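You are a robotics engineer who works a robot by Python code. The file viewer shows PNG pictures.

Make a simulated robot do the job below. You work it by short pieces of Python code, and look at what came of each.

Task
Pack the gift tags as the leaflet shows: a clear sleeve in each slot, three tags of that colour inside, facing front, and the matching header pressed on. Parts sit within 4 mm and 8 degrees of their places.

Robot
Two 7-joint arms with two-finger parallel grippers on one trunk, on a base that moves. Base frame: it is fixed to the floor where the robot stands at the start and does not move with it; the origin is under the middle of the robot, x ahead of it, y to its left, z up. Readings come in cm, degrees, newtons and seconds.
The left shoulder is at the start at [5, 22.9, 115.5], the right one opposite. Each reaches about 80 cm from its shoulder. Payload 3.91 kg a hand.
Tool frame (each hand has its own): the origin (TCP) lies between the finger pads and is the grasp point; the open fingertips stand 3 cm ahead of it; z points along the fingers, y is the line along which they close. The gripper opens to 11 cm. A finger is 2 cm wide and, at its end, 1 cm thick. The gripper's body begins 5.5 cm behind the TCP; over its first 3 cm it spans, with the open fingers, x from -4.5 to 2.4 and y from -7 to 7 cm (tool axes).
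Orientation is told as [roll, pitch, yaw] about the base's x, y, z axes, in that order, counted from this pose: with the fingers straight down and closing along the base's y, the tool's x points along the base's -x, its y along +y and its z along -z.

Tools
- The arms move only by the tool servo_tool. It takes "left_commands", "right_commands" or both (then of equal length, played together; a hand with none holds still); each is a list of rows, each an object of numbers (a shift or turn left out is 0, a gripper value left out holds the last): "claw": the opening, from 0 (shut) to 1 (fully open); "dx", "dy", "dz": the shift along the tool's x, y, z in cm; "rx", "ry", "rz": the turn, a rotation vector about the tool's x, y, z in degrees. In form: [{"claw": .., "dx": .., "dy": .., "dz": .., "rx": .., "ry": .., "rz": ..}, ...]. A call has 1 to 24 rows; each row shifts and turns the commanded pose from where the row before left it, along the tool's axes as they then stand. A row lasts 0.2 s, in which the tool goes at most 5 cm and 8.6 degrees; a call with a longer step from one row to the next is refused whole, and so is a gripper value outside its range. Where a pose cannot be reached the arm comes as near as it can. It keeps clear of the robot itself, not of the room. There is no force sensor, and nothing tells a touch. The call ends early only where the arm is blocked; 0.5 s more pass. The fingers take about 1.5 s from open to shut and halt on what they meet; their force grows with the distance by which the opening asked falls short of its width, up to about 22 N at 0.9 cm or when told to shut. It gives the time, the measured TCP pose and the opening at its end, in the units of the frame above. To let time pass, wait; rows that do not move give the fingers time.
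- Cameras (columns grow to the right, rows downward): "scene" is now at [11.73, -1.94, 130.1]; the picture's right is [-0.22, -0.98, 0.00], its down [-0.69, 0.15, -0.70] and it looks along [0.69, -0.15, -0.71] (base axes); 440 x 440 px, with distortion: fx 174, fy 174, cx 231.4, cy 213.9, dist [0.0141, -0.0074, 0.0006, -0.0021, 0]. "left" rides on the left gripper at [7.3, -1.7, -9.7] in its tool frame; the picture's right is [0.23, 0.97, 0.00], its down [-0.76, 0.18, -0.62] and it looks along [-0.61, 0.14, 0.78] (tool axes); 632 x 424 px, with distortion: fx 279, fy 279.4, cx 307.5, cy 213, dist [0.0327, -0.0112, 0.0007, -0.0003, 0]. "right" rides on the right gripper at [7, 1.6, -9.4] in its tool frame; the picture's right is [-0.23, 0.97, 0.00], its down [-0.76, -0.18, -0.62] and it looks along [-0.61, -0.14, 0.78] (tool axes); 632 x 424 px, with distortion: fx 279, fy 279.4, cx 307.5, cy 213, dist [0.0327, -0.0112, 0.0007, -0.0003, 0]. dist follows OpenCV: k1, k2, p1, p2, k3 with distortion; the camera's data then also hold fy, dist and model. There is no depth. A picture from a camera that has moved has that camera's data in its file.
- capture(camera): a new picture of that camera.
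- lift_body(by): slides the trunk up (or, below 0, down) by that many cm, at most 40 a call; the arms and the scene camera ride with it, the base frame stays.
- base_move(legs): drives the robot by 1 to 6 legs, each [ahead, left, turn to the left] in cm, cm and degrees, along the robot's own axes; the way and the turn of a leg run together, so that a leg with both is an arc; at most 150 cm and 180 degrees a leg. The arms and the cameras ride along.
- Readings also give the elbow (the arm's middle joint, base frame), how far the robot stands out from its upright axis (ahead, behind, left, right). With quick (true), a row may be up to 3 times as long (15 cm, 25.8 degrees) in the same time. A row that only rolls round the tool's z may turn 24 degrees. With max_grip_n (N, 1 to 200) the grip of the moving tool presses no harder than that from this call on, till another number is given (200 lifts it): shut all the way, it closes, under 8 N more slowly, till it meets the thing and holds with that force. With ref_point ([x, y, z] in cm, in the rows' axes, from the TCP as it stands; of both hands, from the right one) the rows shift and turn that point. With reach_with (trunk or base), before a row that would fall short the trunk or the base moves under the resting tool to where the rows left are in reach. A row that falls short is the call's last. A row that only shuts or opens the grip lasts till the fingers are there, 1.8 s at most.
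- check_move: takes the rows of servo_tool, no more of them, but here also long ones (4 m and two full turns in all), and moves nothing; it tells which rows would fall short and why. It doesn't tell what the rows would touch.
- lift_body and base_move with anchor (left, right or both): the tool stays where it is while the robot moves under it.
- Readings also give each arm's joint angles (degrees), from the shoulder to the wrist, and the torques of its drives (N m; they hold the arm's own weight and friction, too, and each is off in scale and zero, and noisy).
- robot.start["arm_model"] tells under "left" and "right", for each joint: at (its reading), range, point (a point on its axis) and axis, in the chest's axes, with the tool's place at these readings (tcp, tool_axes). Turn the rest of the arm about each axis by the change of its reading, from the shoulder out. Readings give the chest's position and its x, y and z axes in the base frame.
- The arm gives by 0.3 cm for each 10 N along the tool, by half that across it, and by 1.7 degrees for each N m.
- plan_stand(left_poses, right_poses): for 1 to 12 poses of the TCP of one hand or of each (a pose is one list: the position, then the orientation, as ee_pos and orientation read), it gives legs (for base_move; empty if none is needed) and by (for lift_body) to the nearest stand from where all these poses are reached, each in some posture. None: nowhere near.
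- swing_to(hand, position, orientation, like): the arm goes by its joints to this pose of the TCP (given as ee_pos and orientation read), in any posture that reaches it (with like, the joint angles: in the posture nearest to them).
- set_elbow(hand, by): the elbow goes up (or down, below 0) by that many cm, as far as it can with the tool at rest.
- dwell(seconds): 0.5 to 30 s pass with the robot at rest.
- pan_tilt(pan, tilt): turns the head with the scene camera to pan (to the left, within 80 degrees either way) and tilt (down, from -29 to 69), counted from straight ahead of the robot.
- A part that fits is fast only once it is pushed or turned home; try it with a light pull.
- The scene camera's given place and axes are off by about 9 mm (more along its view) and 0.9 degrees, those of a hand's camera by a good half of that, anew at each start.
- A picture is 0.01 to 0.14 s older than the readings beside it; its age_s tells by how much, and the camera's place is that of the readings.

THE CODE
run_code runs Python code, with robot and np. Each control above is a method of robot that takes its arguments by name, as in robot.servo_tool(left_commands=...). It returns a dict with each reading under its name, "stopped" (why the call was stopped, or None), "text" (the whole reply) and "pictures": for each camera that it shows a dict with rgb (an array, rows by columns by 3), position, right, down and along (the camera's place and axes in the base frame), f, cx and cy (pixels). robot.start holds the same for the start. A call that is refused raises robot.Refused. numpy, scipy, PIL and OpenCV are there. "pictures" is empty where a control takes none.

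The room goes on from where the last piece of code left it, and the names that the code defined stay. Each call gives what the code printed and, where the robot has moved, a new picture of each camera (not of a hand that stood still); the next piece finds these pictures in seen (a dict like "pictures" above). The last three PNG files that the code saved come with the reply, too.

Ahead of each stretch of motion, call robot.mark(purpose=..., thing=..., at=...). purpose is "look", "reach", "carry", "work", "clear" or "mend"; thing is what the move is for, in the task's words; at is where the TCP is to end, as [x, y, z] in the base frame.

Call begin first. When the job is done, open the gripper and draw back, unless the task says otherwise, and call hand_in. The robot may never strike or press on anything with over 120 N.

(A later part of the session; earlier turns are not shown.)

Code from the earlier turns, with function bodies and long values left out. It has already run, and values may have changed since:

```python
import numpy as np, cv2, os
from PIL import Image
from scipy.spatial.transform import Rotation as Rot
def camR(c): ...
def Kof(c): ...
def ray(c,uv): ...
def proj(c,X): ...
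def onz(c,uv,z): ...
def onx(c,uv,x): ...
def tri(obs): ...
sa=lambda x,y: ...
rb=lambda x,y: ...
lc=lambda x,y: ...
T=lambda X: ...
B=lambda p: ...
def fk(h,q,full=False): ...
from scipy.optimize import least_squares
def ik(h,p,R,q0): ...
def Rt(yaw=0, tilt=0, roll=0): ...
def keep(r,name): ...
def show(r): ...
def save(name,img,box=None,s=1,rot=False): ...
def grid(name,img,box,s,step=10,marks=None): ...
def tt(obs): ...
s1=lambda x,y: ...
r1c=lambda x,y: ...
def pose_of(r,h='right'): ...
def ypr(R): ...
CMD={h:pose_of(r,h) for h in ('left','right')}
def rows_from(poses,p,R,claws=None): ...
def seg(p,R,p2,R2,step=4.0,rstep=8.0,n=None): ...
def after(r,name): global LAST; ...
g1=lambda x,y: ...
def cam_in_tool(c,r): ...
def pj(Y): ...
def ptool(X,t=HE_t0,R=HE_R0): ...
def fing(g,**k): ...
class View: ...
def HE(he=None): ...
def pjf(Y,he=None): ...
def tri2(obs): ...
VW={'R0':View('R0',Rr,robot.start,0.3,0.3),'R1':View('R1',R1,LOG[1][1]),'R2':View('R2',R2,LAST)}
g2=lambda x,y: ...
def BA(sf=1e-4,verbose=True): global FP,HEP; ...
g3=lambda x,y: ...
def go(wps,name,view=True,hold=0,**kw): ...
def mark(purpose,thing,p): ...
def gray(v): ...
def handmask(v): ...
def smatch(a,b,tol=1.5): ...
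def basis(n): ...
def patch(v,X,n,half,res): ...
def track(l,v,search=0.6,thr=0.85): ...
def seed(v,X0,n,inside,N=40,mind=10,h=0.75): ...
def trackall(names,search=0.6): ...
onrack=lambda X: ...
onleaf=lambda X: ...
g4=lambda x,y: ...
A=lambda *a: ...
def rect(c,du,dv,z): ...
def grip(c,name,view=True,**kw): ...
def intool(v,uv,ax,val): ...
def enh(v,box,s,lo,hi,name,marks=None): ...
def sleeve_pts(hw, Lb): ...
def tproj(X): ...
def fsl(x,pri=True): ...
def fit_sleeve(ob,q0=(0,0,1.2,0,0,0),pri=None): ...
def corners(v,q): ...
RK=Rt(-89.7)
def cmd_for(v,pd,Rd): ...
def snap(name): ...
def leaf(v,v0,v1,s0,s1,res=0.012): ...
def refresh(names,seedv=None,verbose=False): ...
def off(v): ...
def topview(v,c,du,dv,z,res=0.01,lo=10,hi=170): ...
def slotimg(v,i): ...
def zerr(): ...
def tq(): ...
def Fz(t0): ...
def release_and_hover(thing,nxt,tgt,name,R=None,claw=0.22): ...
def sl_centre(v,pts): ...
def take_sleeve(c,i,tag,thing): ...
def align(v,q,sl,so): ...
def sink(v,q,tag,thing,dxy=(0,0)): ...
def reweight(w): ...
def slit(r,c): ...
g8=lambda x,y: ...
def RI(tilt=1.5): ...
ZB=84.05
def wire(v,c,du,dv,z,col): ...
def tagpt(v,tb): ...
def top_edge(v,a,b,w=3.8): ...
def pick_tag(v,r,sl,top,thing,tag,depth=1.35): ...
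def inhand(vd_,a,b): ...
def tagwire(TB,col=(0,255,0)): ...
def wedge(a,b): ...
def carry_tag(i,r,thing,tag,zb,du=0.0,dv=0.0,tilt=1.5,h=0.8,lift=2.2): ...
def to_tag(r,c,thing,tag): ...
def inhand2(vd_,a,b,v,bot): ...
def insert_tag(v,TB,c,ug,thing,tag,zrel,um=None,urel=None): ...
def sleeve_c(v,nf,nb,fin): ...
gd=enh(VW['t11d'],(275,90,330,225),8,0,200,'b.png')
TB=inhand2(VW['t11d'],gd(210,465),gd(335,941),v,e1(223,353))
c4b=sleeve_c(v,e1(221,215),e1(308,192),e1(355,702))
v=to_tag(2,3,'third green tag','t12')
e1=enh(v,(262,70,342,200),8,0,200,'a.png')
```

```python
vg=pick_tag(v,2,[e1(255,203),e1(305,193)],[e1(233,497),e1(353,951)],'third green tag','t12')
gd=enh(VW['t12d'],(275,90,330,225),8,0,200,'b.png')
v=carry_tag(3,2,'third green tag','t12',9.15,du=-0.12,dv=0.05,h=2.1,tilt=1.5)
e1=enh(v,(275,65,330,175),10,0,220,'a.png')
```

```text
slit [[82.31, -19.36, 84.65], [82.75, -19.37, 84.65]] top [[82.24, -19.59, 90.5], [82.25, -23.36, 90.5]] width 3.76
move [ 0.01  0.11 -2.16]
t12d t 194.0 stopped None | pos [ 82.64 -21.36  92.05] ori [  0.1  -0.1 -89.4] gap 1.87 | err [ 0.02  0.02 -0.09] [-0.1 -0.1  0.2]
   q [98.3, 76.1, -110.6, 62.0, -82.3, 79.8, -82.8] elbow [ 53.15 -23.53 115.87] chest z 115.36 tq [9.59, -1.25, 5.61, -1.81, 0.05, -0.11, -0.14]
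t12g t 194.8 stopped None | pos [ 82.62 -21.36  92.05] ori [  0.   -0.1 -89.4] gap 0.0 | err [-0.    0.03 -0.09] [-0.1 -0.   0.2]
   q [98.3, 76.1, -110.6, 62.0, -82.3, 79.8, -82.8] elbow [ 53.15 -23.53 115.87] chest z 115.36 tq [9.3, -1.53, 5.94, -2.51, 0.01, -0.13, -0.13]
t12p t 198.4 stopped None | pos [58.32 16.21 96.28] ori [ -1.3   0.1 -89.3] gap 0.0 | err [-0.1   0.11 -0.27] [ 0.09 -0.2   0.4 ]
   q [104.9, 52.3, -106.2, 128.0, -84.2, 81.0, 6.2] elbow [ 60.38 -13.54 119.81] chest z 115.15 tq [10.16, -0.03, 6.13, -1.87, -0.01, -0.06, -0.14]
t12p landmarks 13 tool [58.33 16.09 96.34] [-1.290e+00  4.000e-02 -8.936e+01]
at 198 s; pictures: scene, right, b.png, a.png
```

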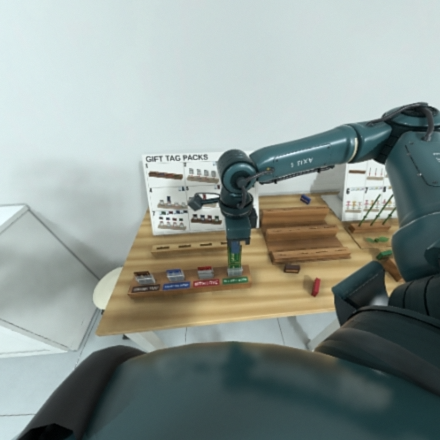

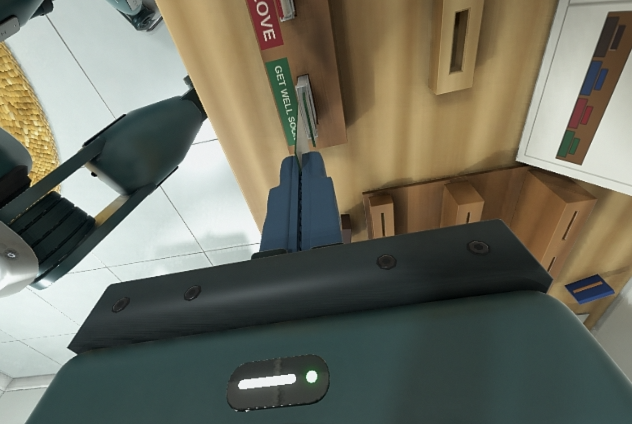

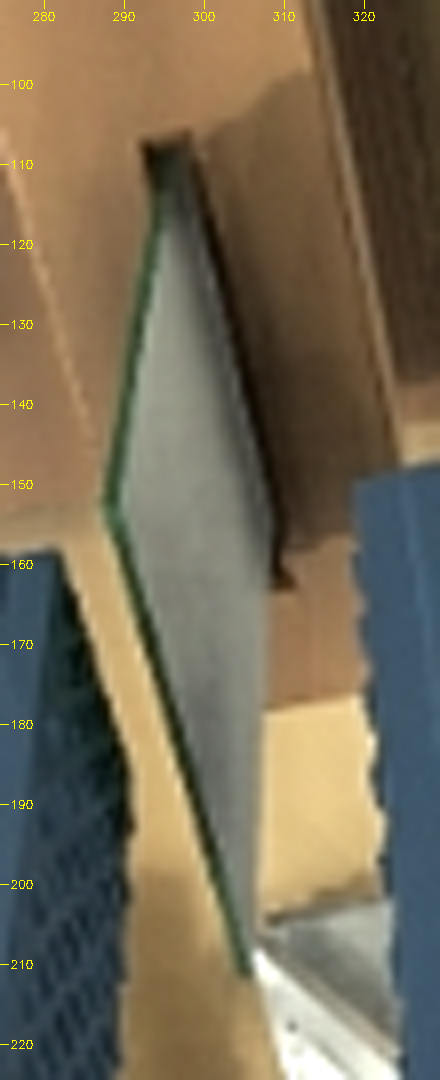

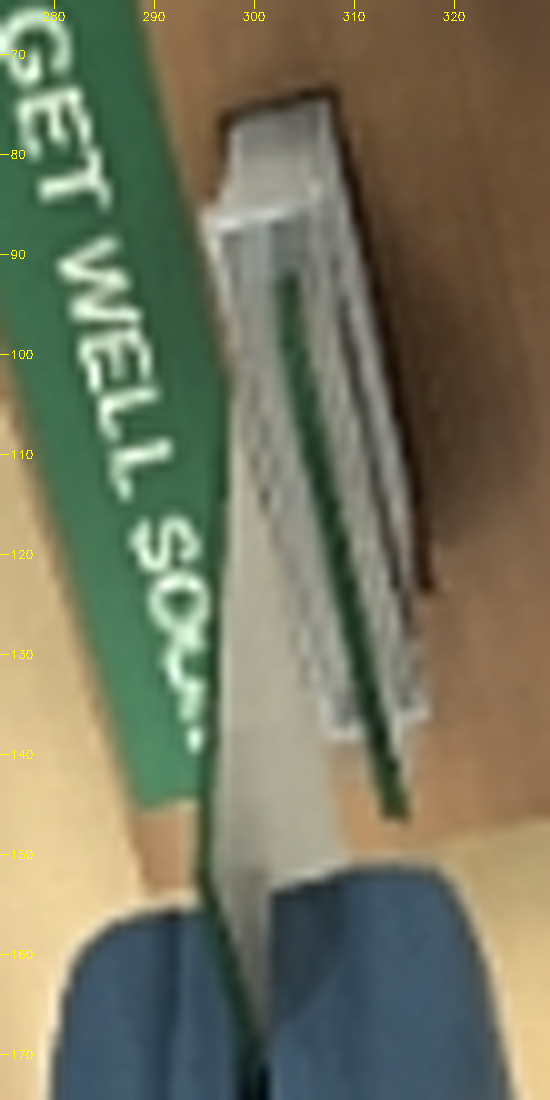

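```python
TB=inhand2(VW['t12d'],gd(109,505),gd(246,977),v,e1(226,380))
c4b=sleeve_c(v,e1(221,238),e1(308,215),e1(345,727));print(c4b,'first',v.on(e1(384,823),2,86.6).round(2))
OFF0=A(-0.02,-0.08,-0.1)
v,ok=insert_tag(v,TB,A(58.29,16.02),58.19,'third green tag','t12',89.9,um=58.12,urel=58.12)
e1=enh(v,(275,80,330,200),9,0,220,'a.png')
```

```text
in hand: near [ 1.88 -0.36  1.58] far [-1.85 -0.38  1.58]
bottom by top [1.89 0.   9.03] by picture [ 1.86 -0.04  9.03]
bead inner [[57.92, 18.03, 84.05], [58.61, 18.05, 84.05], [58.03, 13.94, 84.05]]
[58.27434191 15.99117513] first [58.41 14.19 86.6 ]
correction [ 0.01 -0.04 -1.83]
t12q t 199.5 stopped None | pos [58.29 16.07 94.63] ori [ -1.3   0.1 -89.3] gap 0.0 | err [-0.14  0.01 -0.09] [ 0.09 -0.2   0.4 ]
   q [102.7, 52.4, -107.4, 127.9, -87.0, 79.4, 6.2] elbow [ 60.3  -13.3  118.99] chest z 115.15 tq [10.0, -0.48, 5.98, -1.74, 0.07, -0.05, -0.15]
t12q landmarks 14 tool [58.39 16.   94.65] [-1.300e+00  6.000e-02 -8.934e+01]
residual [ 0.07 -0.   -0.07] same grip 0.984
t12i t 200.6 stopped None | pos [58.25 16.03 93.41] ori [ -1.3   0.1 -89.3] gap 0.0 | err [-0.24 -0.03 -0.23] [ 0.09 -0.2   0.4 ]
   q [101.3, 52.2, -108.1, 127.6, -88.8, 78.4, 6.4] elbow [ 60.51 -13.34 118.63] chest z 115.15 tq [10.18, -0.88, 5.9, -1.5, -0.01, -0.17, -0.09]
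t12i landmarks 14 tool [58.44 15.99 93.53] [-1.290e+00  8.000e-02 -8.933e+01]
entered [58.18 17.87 84.5 ] F -0.2 z -0.15 same grip 0.97
t12j t 201.8 stopped None | pos [58.37 15.87 89.79] ori [ -1.3   0.1 -89.4] gap 0.0 | err [-0.07 -0.19 -0.23] [ 0.09 -0.2   0.3 ]
   q [97.3, 51.3, -111.9, 126.6, -94.7, 74.1, 7.3] elbow [ 60.86 -13.15 117.14] chest z 115.2 tq [10.32, -0.23, 6.18, -0.58, 0.02, -0.14, -0.13]
down F -1.1 z -0.14 same grip 0.926
t12o t 202.3 stopped None | pos [58.37 15.87 89.79] ori [ -1.3   0.1 -89.4] gap 1.54 | err [-0.07 -0.19 -0.23] [ 0.09 -0.2   0.3 ]
   q [97.3, 51.3, -111.9, 126.6, -94.7, 74.1, 7.3] elbow [ 60.86 -13.15 117.14] chest z 115.2 tq [10.42, -0.19, 6.18, -0.44, 0.02, -0.08, -0.13]
t12c t 202.9 stopped None | pos [58.39 16.09 91.19] ori [ -1.3   0.1 -89.3] gap 1.54 | err [-0.05  0.03 -0.23] [ 0.09 -0.2   0.4 ]
   q [98.8, 51.6, -110.6, 126.9, -92.5, 75.6, 6.9] elbow [ 60.72 -13.16 117.57] chest z 115.2 tq [10.7, 0.46, 6.04, -0.8, 0.05, -0.02, -0.11]
t12c landmarks 12 tool [58.45 16.01 91.16] [-1.280e+00  7.000e-02 -8.933e+01]
at 203 s; pictures: scene, right, a.png
```

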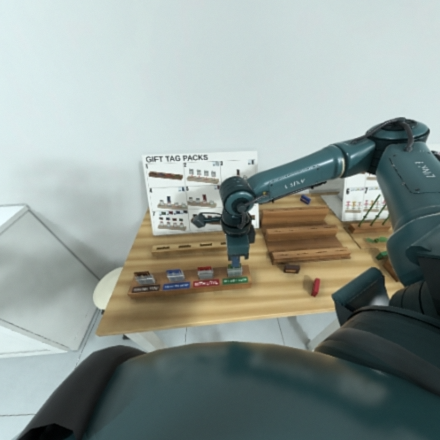

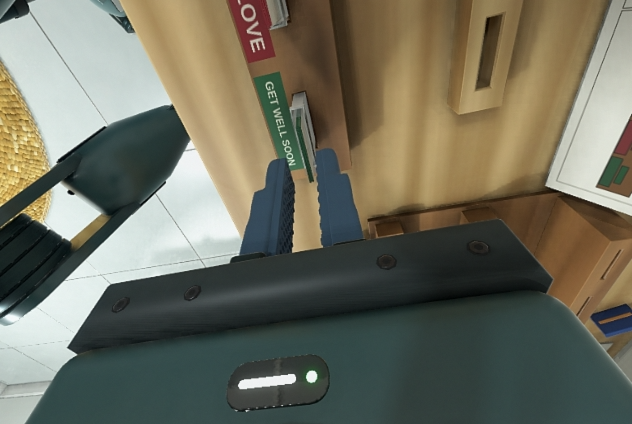

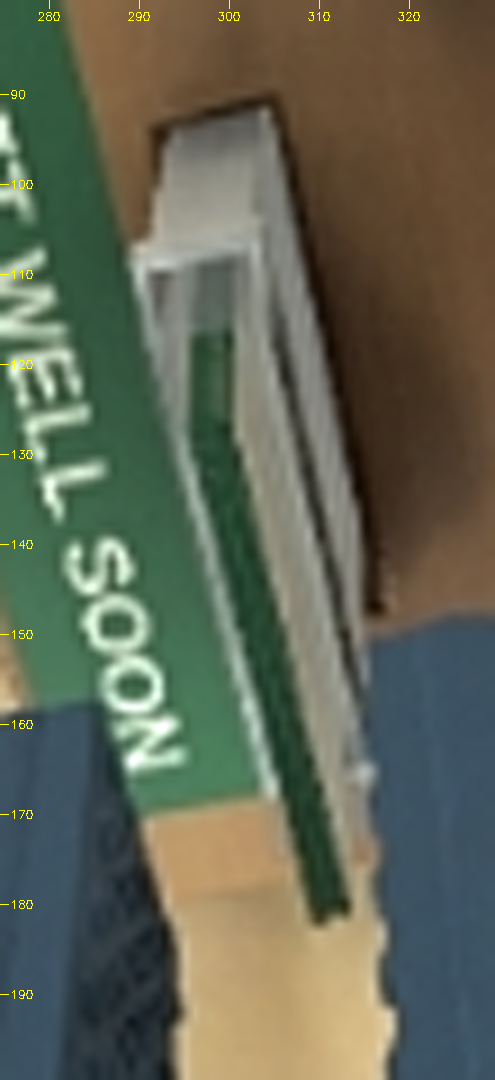

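```python
print('top',[v.on(e1(*u),2,86.6).round(2) for u in [(189,430),(236,425),(312,927),(351,916)]])
def tiles(name,items,s=6,cols=2):
    ims=[];maps=[]
    for k,box in items:
        f=grid('tmp.jpg',VW[k].rgb,box,s);ims.append(np.array(Image.open('tmp.jpg')));maps.append(f)
    H=max(i.shape[0] for i in ims);W=max(i.shape[1] for i in ims);rows=(len(ims)+cols-1)//cols
    out=np.zeros((H*rows,W*cols,3),np.uint8);fs=[]
    for n,i in enumerate(ims):
        y,x=H*(n//cols),W*(n%cols);out[y:y+i.shape[0],x:x+i.shape[1]]=i
        fs.append((lambda f,x,y:(lambda a,b:np.array(f(a-x,b-y))))(maps[n],x,y))
    Image.fromarray(out).save(name);return fs
fa=tiles('a.png',[('t4h',(155,10,265,115)),('t10h',(190,100,300,205)),('t4h',(110,95,220,200)),('t2h',(52,5,162,110))])
fb=tiles('b.png',[('t11h',(510,90,620,190)),('t12h',(400,25,510,125)),('t5h',(522,0,632,100)),('t6h',(390,100,500,200))])
fc=tiles('c.png',[('t12h',(85,200,215,300)),('R0',(50,140,180,240)),('t5h',(145,200,275,300)),('t8h',(220,180,350,280))],s=5)
```

```text
top [array([58.28, 17.9 , 86.6 ]), array([58.57, 17.87, 86.6 ]), array([58.27, 14.15, 86.6 ]), array([58.56, 14.18, 86.6 ])]
at 203 s; pictures: a.png, b.png, c.png
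```

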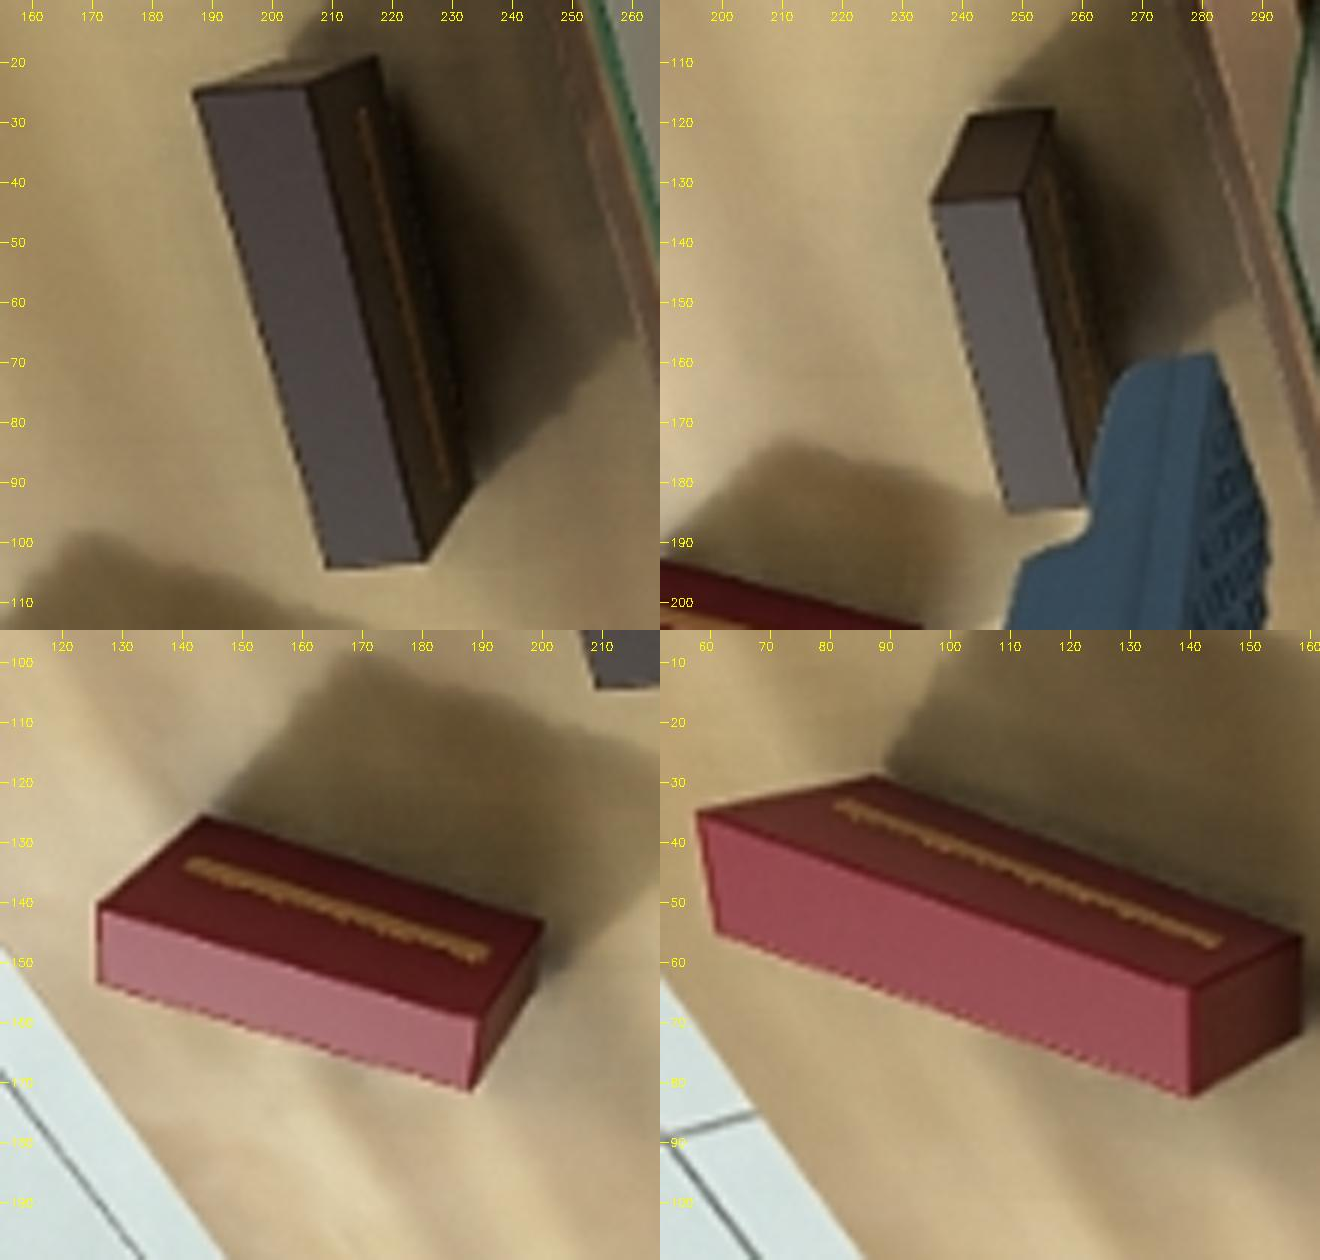

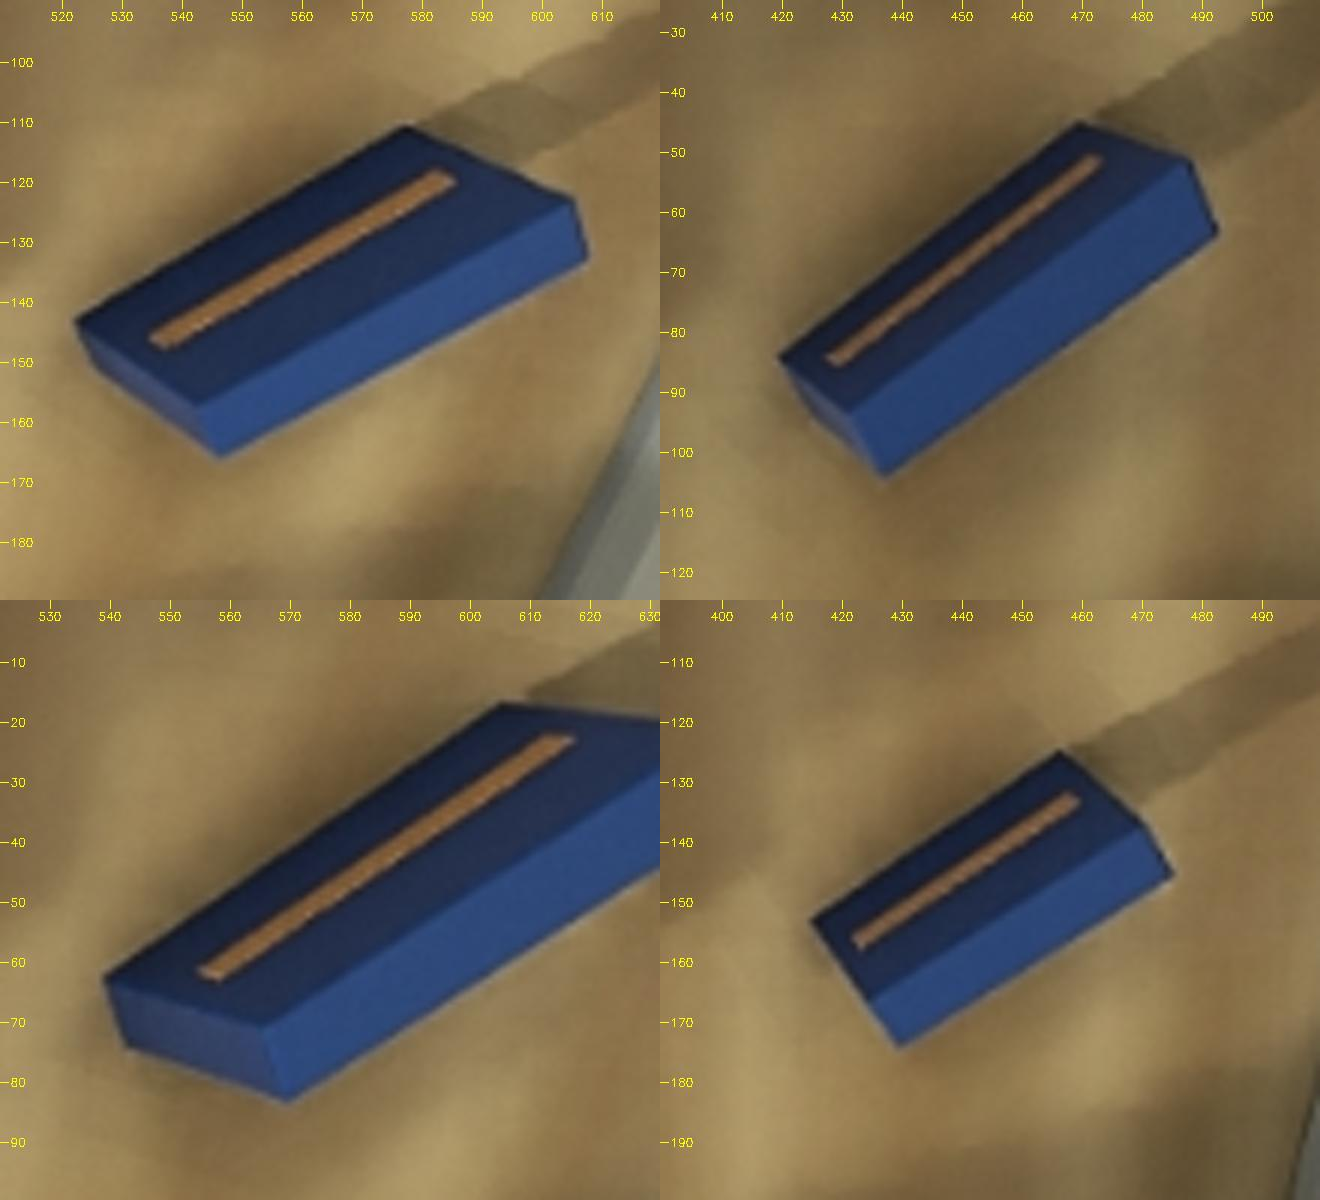

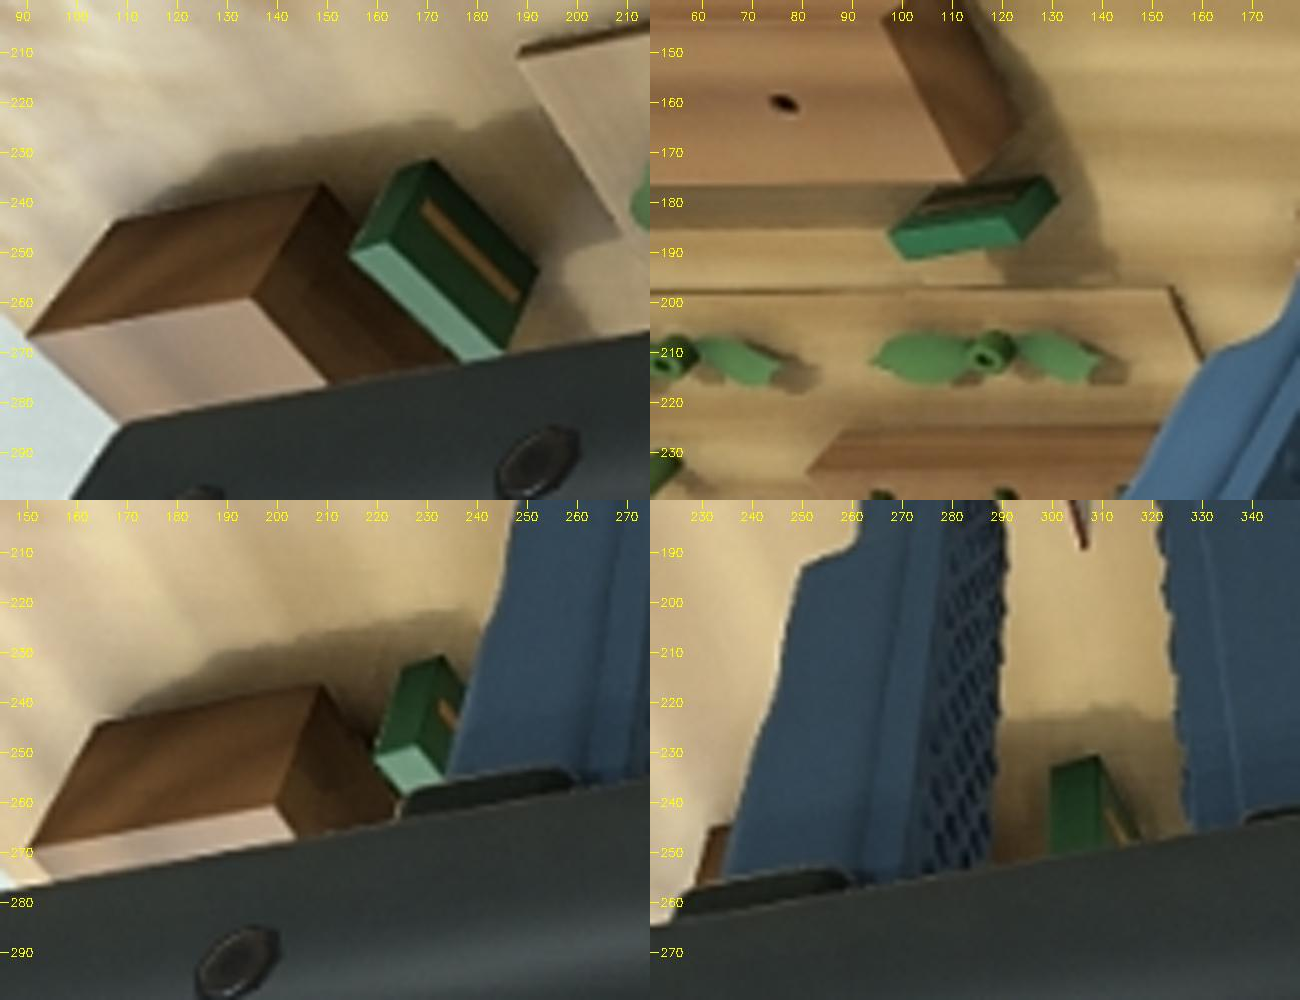

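```python
HO={'brown':[('t4h',fa[0],[(1,-1,1,193,93),(1,1,1,303,88),(-1,1,1,424,563),(-1,-1,1,326,571),(1,1,0,378,54),(-1,1,0,472,487)]),('t10h',fa[1],[(1,-1,1,931,203),(1,1,1,1020,197),(-1,-1,1,1006,513),(-1,1,1,1087,507),(1,-1,0,970,115),(1,1,0,1054,109)])],
'red':[('t4h',fa[2],[(1,1,1,97,906),(1,-1,1,97,982),(-1,1,1,478,1020),(-1,-1,1,472,1093),(1,1,0,203,814),(-1,1,0,545,922)]),('t2h',fa[3],[(1,1,1,696,812),(1,-1,1,717,934),(-1,1,1,1193,990),(-1,-1,1,1192,1100),(1,1,0,873,775),(-1,1,0,1303,938),(-1,-1,0,1303,1030)])],
'blue':[('t11h',fb[0],[(1,1,0,74,322),(-1,1,0,408,124),(1,1,1,195,408),(-1,1,1,575,200),(1,-1,1,220,461),(-1,-1,1,590,260),(1,-1,0,97,372)]),('t12h',fb[1],[(1,1,0,778,358),(-1,1,0,1083,121),(1,1,1,848,412),(-1,1,1,1192,160),(1,-1,1,885,480),(-1,-1,1,1220,235)]),('t5h',fb[2],[(1,1,0,103,977),(-1,1,0,503,702),(1,1,1,262,1027),(1,-1,1,289,1104),(1,-1,0,126,1046)]),('t6h',fb[3],[(1,1,0,810,921),(-1,1,0,1060,748),(1,1,1,868,1003),(-1,1,1,1146,825),(1,-1,1,899,1049),(-1,-1,1,1176,875)])],
'green':[('t12h',fc[0],[(1,-1,1,350,257),(1,1,1,384,243),(1,1,0,432,158),(1,-1,0,398,172),(-1,1,0,540,272)]),('t5h',fc[2],[(1,-1,1,375,756),(1,1,1,413,743),(1,1,0,442,654),(1,-1,0,405,665)]),('t8h',fc[3],[(1,-1,0,1050,766),(1,1,0,1099,755)]),('R0',fc[1],[(1,-1,0,1043,175),(1,1,0,1060,200),(1,1,1,1018,247),(1,-1,1,1000,222),(-1,-1,1,888,235),(-1,1,1,906,260)])]}
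names=list(HO);vn=sorted({o[0] for k in HO for o in HO[k]})
def hcorner(dim,h,s):
    R=Rt(h[2]);return A(h[0],h[1],dim[3])+R[:,0]*s[0]*dim[0]/2+R[:,1]*s[1]*dim[1]/2+A(0,0,s[2]*dim[2])
def fh(x):
    dim=x[:4];out=[];dd=x[16:].reshape(-1,6)
    for i,k in enumerate(names):
        for vn_,g,pts in HO[k]:
            w=VW[vn_];d=w.d+dd[vn.index(vn_)]
            for p in pts: out+=list((w.proj(hcorner(dim,x[4+3*i:7+3*i],p),d=d)[0]-g(*p[3:]))/.4)
    return np.r_[out,(dd/[.08,.08,.08,.07,.07,.07]).ravel()]
res=least_squares(fh,np.r_[4.6,1.2,3.1,77.8,60,-2.5,-98,54,-8,-10,95,-22,20,64,-37,-75,np.zeros(6*len(vn))],loss='soft_l1')
DIM=res.x[:4];HD={k:res.x[4+3*i:7+3*i] for i,k in enumerate(names)};print(DIM.round(2),{k:h.round(2).tolist() for k,h in HD.items()},np.sqrt(np.mean(res.fun**2))*.4)
print('block top back-left',tri2([(VW['t12h'],fc[0](250,297)),(VW['t5h'],fc[2](273,806)),(VW['R0'],fc[1](968,182))]),'foot',tri2([(VW['t12h'],fc[0](322,182)),(VW['t5h'],fc[2](322,684))]))
print('block back edge',VW['R0'].on(fc[1](660,183),2,82).round(2),'plate',VW['t12h'].on(fc[0](518,56),2,78.2).round(2),'leaf',tri2([(VW['t12h'],(213,240)),(VW['R0'],fc[1](1100,362))]))
print([hcorner(DIM,HD['green'],(a,b,0)).round(2) for a in(1,-1) for b in (1,-1)])
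```

```text
[ 4.54  1.13  2.97 77.9 ] {'brown': [59.48, -2.65, -98.44], 'red': [53.1, -7.67, -32.53], 'blue': [95.29, -22.1, 29.19], 'green': [62.07, -36.45, -80.64]} 0.2516789222804367
block top back-left (array([ 59.1 , -34.21,  81.9 ]), [0.5, 0.3, 0.7]) foot (array([ 59.35, -34.01,  78.28]), [0.0, 0.0])
block back edge [ 58.92 -44.27  82.  ] plate [ 66.05 -31.38  78.2 ] leaf (array([ 68.46, -34.34,  80.47]), [2.2, 3.1])
[array([ 62.26, -34.12,  77.9 ]), array([ 61.15, -34.3 ,  77.9 ]), array([ 63. , -38.6,  77.9]), array([ 61.89, -38.78,  77.9 ])]
at 203 s; pictures: none, as the robot has not moved
```

```python
Image.fromarray(leaf(VW['s3h'],18,32.5,1,10.5)).save('b.png')
HWD,HTH,HH,ZT=DIM
h=HD['brown'];p0=CMD['right'][0];tgt=A(h[0],h[1],ZT+HH+3+1.2)
mark('reach','brown header',tgt)
v=go([dict(p=p0+A(0,-3,0.3),claw=0.22),dict(p=(59,8,91),step=4),dict(p=tgt+A(0,1.0,2),R=Rt(h[2]),step=4),dict(p=tgt,n=2)],'h1h')
def boxwire(v,h,col=(255,0,0)):
    return [(v.proj(np.array([hcorner(DIM,h,(a,b,z)) for a,b in((1,1),(1,-1),(-1,-1),(-1,1))])),col) for z in (1,)]
e1=enh(v,(262,85,342,215),8,0,200,'a.png',marks=boxwire(v,h))
```

```text
h1h t 204.8 stopped None | pos [59.28 -2.87 84.84] ori [  0.    0.  -98.4] gap 2.4 | err [-0.2  -0.22 -0.24] [0.   0.   0.04]
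   q [91.5, 90.9, -117.4, 131.1, -107.7, 70.9, -15.4] elbow [ 46.44 -27.71 114.36] chest z 115.2 tq [4.89, 0.6, 4.81, 0.65, -0.03, -0.07, -0.11]
at 205 s; pictures: scene, right, b.png, a.png
```

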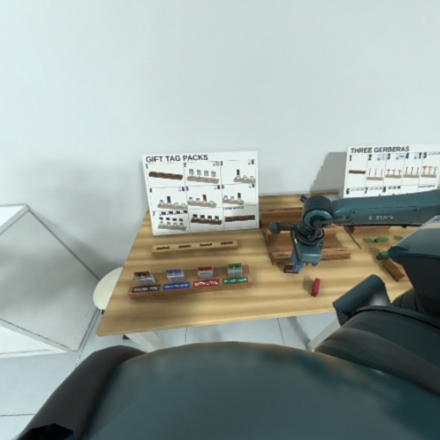

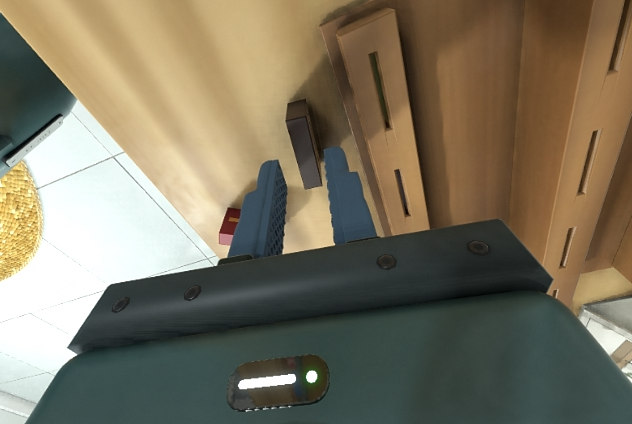

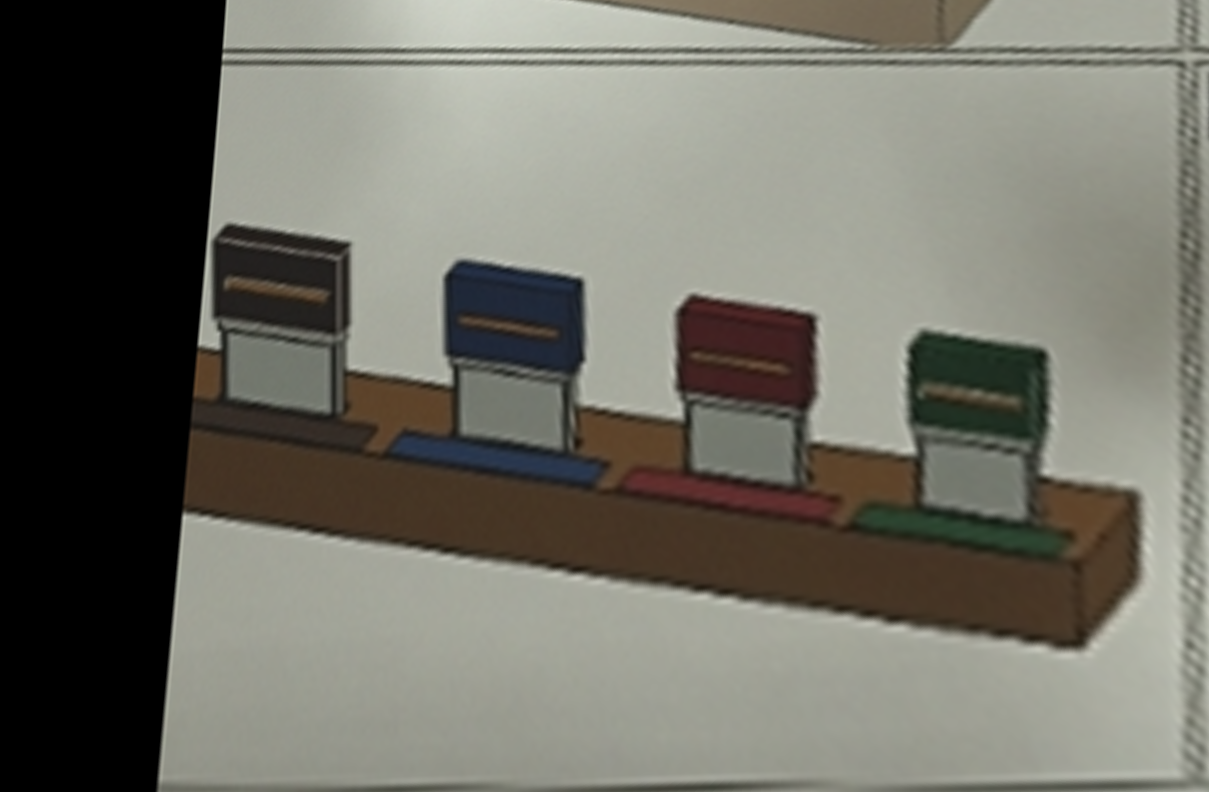

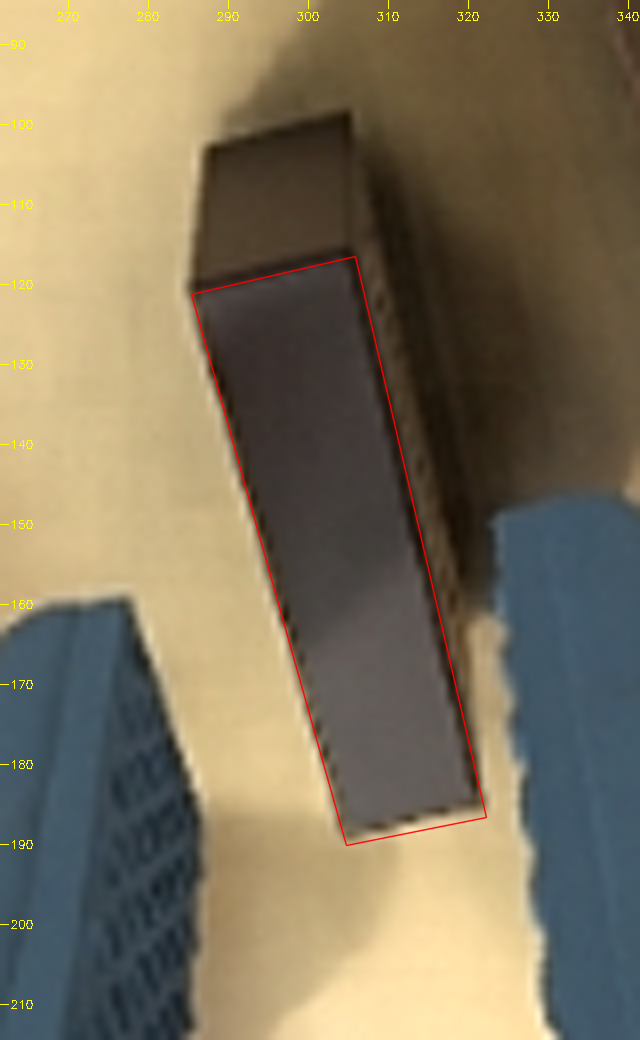

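```python
tgt=A(h[0]-0.02,h[1]+0.05,82.1)
mark('reach','brown header',tgt)
vd_=go([dict(p=tgt-0.4*off(v),step=1.4)],'h1d')
vg=grip(0,'h1g')
gd=enh(vg,(272,105,332,240),8,0,200,'b.png')
def carry_hdr(c,thing,tag,du=0.0,zb=4.2,via=None):
    p0=CMD['right'][0];tgt=A(c[0]+du,c[1],87.3+zb)
    mark('carry',thing,tgt)
    wp=[dict(p=p0+A(0,0,2.5),step=2.5)]+(via or [dict(p=p0+A(-0.3,2.5,93.2-p0[2]),step=4.5)])
    d=(tgt-np.array(wp[-1]['p']))*A(1,1,0);d/=np.linalg.norm(d)
    wp+=[dict(p=A(tgt[0],tgt[1],93.0)-2*d,R=RK,step=4.8),dict(p=tgt,n=2)]
    v=go(wp,tag+'p');refresh([tag+'p']);return v
CS=[A(58.15,41.52),A(58.22,33.0),A(58.29,24.56),A(58.29,16.01)]
v=carry_hdr(CS[0],'brown header','h1',du=0.05)
e1=enh(v,(272,75,332,240),7,0,220,'a.png')
```

```text
h1d t 205.8 stopped None | pos [59.47 -2.66 82.04] ori [  0.   -0.1 -98.4] gap 2.4 | err [-0.06 -0.16 -0.15] [-0.1   0.01  0.04]
   q [87.9, 87.5, -119.5, 128.2, -111.0, 65.8, -13.2] elbow [ 47.76 -27.25 114.32] chest z 115.2 tq [4.93, 1.33, 5.27, 0.85, -0.11, -0.08, -0.08]
h1g t 206.3 stopped None | pos [59.46 -2.66 82.03] ori [  0.   -0.1 -98.4] gap 1.1 | err [-0.07 -0.17 -0.16] [-0.1   0.01  0.04]
   q [87.8, 87.5, -119.5, 128.2, -111.0, 65.8, -13.2] elbow [ 47.76 -27.25 114.32] chest z 115.2 tq [5.55, 1.37, 5.19, 0.67, 0.0, -0.08, -0.1]
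h1p t 209.6 stopped None | pos [58.11 41.45 91.44] ori [  0.3  -0.1 -89.5] gap 1.09 | err [-0.09 -0.07 -0.06] [-0.1 -0.3  0.2]
   q [92.6, 3.9, -102.2, 82.4, -86.0, 78.4, 10.3] elbow [ 61.59  12.36 116.07] chest z 115.27 tq [14.66, 1.17, 6.74, -1.02, -0.06, -0.15, -0.07]
h1p landmarks 18 tool [58.07 41.44 91.42] [ 2.500e-01 -4.000e-02 -8.944e+01]
at 210 s; pictures: scene, right, b.png, a.png
```

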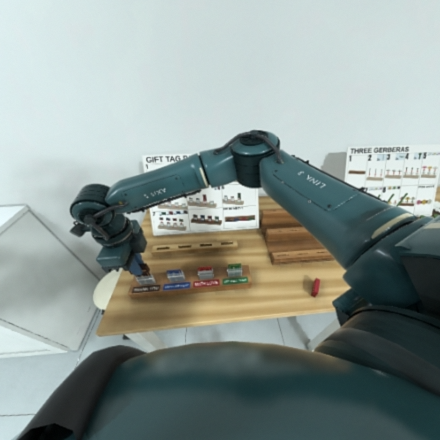

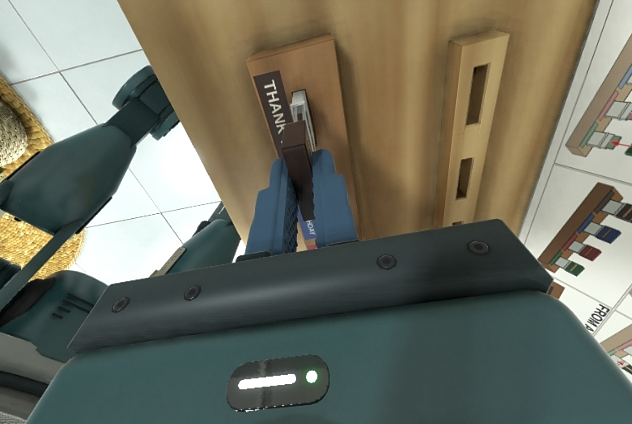

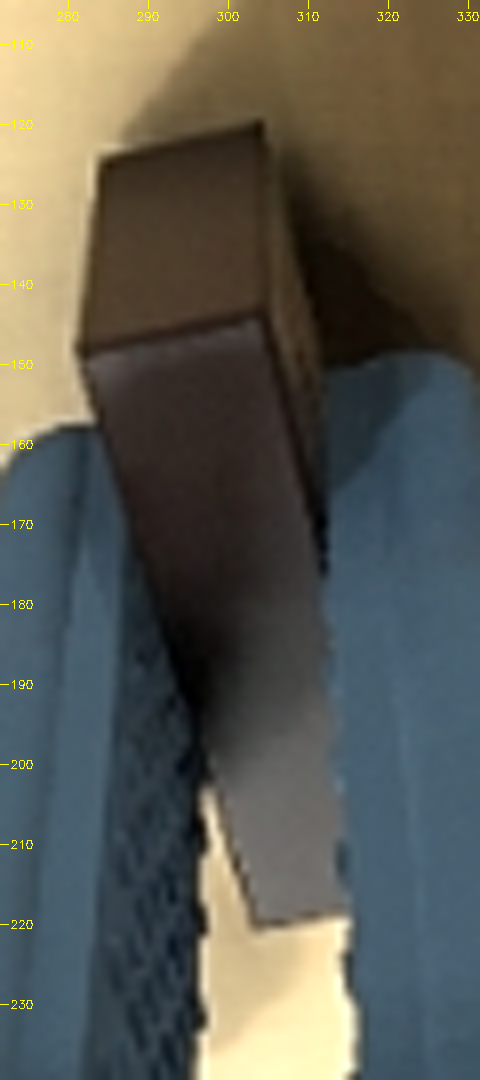

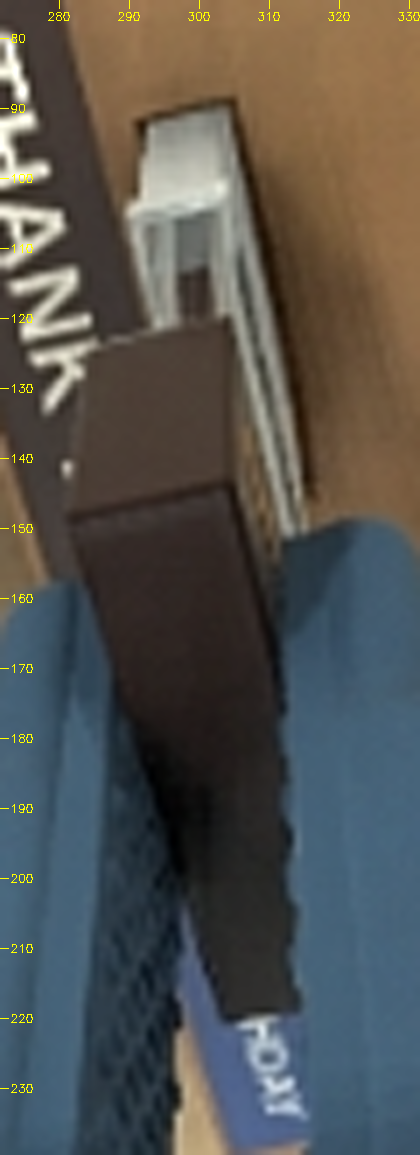

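```python
def fit_hdr(vg,pts):
    p,R=vg.tool();zb=p[2]-ZT;dn=Rot.from_matrix(R.T@Rt(ypr(R)[2])).as_rotvec(degrees=True)
    def f(q):
        Rq=Rot.from_rotvec(q[3:],degrees=True).as_matrix();out=[]
        for s,uv in pts: out+=list((tproj(q[:3]+Rq@A(s[0]*HWD/2,s[1]*HTH/2,-s[2]*HH))[0]-uv)/.35)
        return np.r_[out,(q[2]-zb)/.08,(q[4]-dn[1])/.25,q[3]/.5,q[5]/.5,q[1]/.03]
    res=least_squares(f,[0,0,zb,0,0,0]);print('header',res.x.round(2),'sd',np.sqrt(np.diag(np.linalg.inv(res.jac.T@res.jac))).round(2),'zb',round(zb,2),'res',(res.fun*.35).round(1));return res.x
QH=fit_hdr(vg,[((1,-1,0),gd(100,160)),((1,1,0),gd(263,120)),((1,-1,1),gd(77,354)),((1,1,1),gd(265,310)),((-1,-1,1),gd(252,930))])
def hpt(v,q=None): q=QH if q is None else q;return tagpt(v,q[:3])
print(hpt(v).round(2))
print([v.on(e1(*u),2,ZB).round(2) for u in [(140,224),(218,203)]],[v.on(e1(*u),2,ZB-.4).round(2) for u in [(126,202),(229,178)]])
w=VW['t3c'];gc=lambda x,y:(275+(x+.5)/9-.5,80+(y+.5)/9-.5)
print('after tags',sleeve_c(w,gc(170,268),gc(268,244),gc(298,778)),[w.on(gc(*u),2,86.6).round(2) for u in [(213,420),(260,412),(335,910),(374,905)]])
```

```text
header [ 0.04 -0.02  4.22  0.05  0.13  0.21] sd [0.02 0.01 0.05 0.27 0.19 0.23] zb 4.16 res [ 0.2 -0.3 -0.1  0.2 -0.2 -0.2 -0.   0.1  0.3  0.3  0.3  0.1  0.   0.1
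 -0.2]
[58.07 41.48 87.19]
[array([57.78, 43.62, 84.05]), array([58.52, 43.65, 84.05])] [array([57.66, 43.72, 83.65]), array([58.64, 43.72, 83.65])]
bead inner [[57.79, 43.59, 84.05], [58.5, 43.6, 84.05], [57.79, 39.43, 84.05]]
after tags [58.15513971 41.51259688] [array([58.15, 43.42, 86.6 ]), array([58.45, 43.41, 86.6 ]), array([58.15, 39.72, 86.6 ]), array([58.44, 39.7 , 86.6 ])]
at 210 s; pictures: none, as the robot has not moved
```

```python
def hdr_over(v,c,du,thing,tag,off0):
    g=A(c[0]+du,c[1],85.55);d=g-hpt(v)+0.6*(off(v)-off0);print('correction',d.round(2));assert np.abs(d[:2]).max()<0.45
    mark('carry',thing,(c[0],c[1],88.3))
    p0=CMD['right'][0];t0=tq();z0=zerr()
    vq=go([dict(p=p0+d*A(1,1,0)+A(0,0,-.2),n=1),dict(p=p0+d,n=3)],tag+'q');refresh([tag+'q'])
    print('at',hpt(vq).round(2),'F',round(Fz(t0),1),'z',round(zerr()-z0,2));return vq
v=hdr_over(v,CS[0],0.04,'brown header','h1',A(0,0.04,-0.07))
e1=enh(v,(272,85,332,240),7,0,220,'a.png')
```

```text
correction [ 0.04 -0.03 -1.65]
h1q t 210.7 stopped None | pos [58.29 41.37 89.83] ori [  0.2   0.1 -89.5] gap 1.09 | err [ 0.05 -0.12 -0.02] [ 0.1 -0.2  0.2]
   q [91.0, 3.7, -103.3, 81.8, -87.3, 77.0, 10.1] elbow [ 61.49  12.31 115.42] chest z 115.28 tq [13.54, 0.8, 5.99, -1.35, -0.13, -0.15, -0.1]
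h1q landmarks 15 tool [58.19 41.31 89.84] [ 2.000e-01  7.000e-02 -8.951e+01]
at [58.19 41.36 85.62] F 2.7 z 0.04
at 211 s; pictures: scene, right, a.png
```

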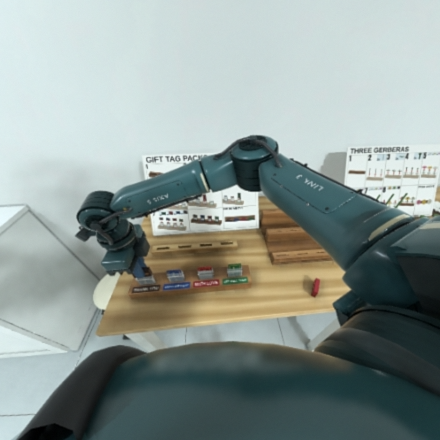

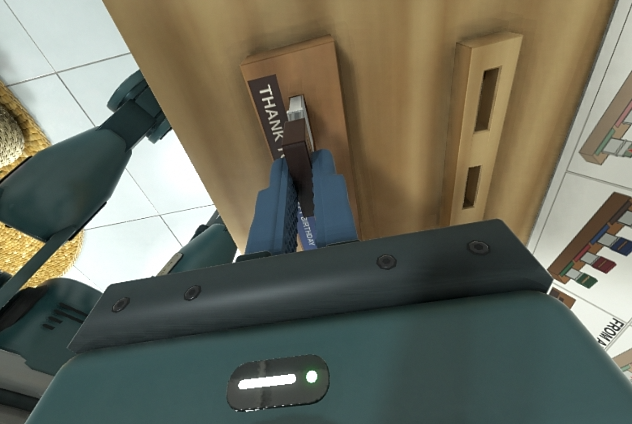

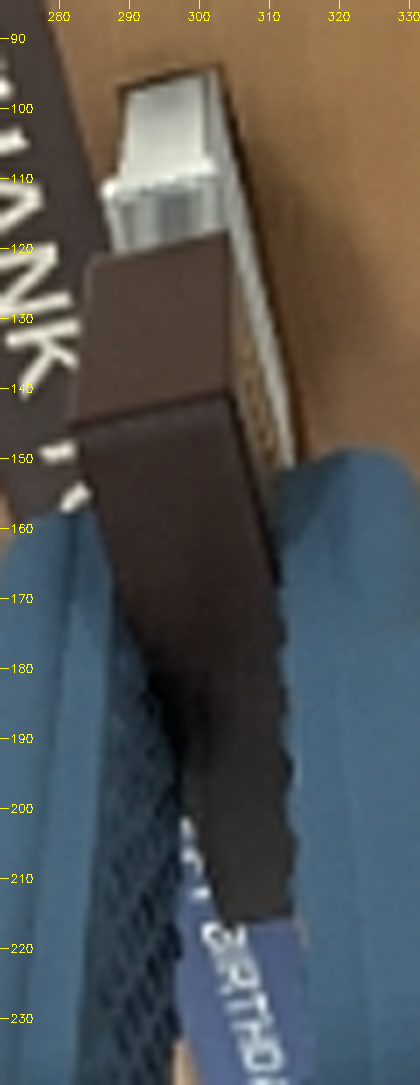

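```python
def pair(name,vs,box,s,lo=0,hi=200):
    ims=[]
    for w in vs:
        f=enh(w,box,s,lo,hi,'tmp.bmp');ims.append(np.array(Image.open('tmp.bmp')))
    Image.fromarray(np.hstack(ims)).save(name);W=ims[0].shape[1]
    return lambda x,y:np.array(f(x%W,y))
fp=pair('a.png',[VW['h1g'],VW['h1p'],VW['h1q']],(270,85,330,235),8,0,170)
print([v.on(e1(*u),2,ZB-.4).round(2) for u in [(101,180),(213,155)]])
```

```text
[array([57.65, 43.72, 83.65]), array([58.63, 43.72, 83.65])]
at 211 s; pictures: a.png
```

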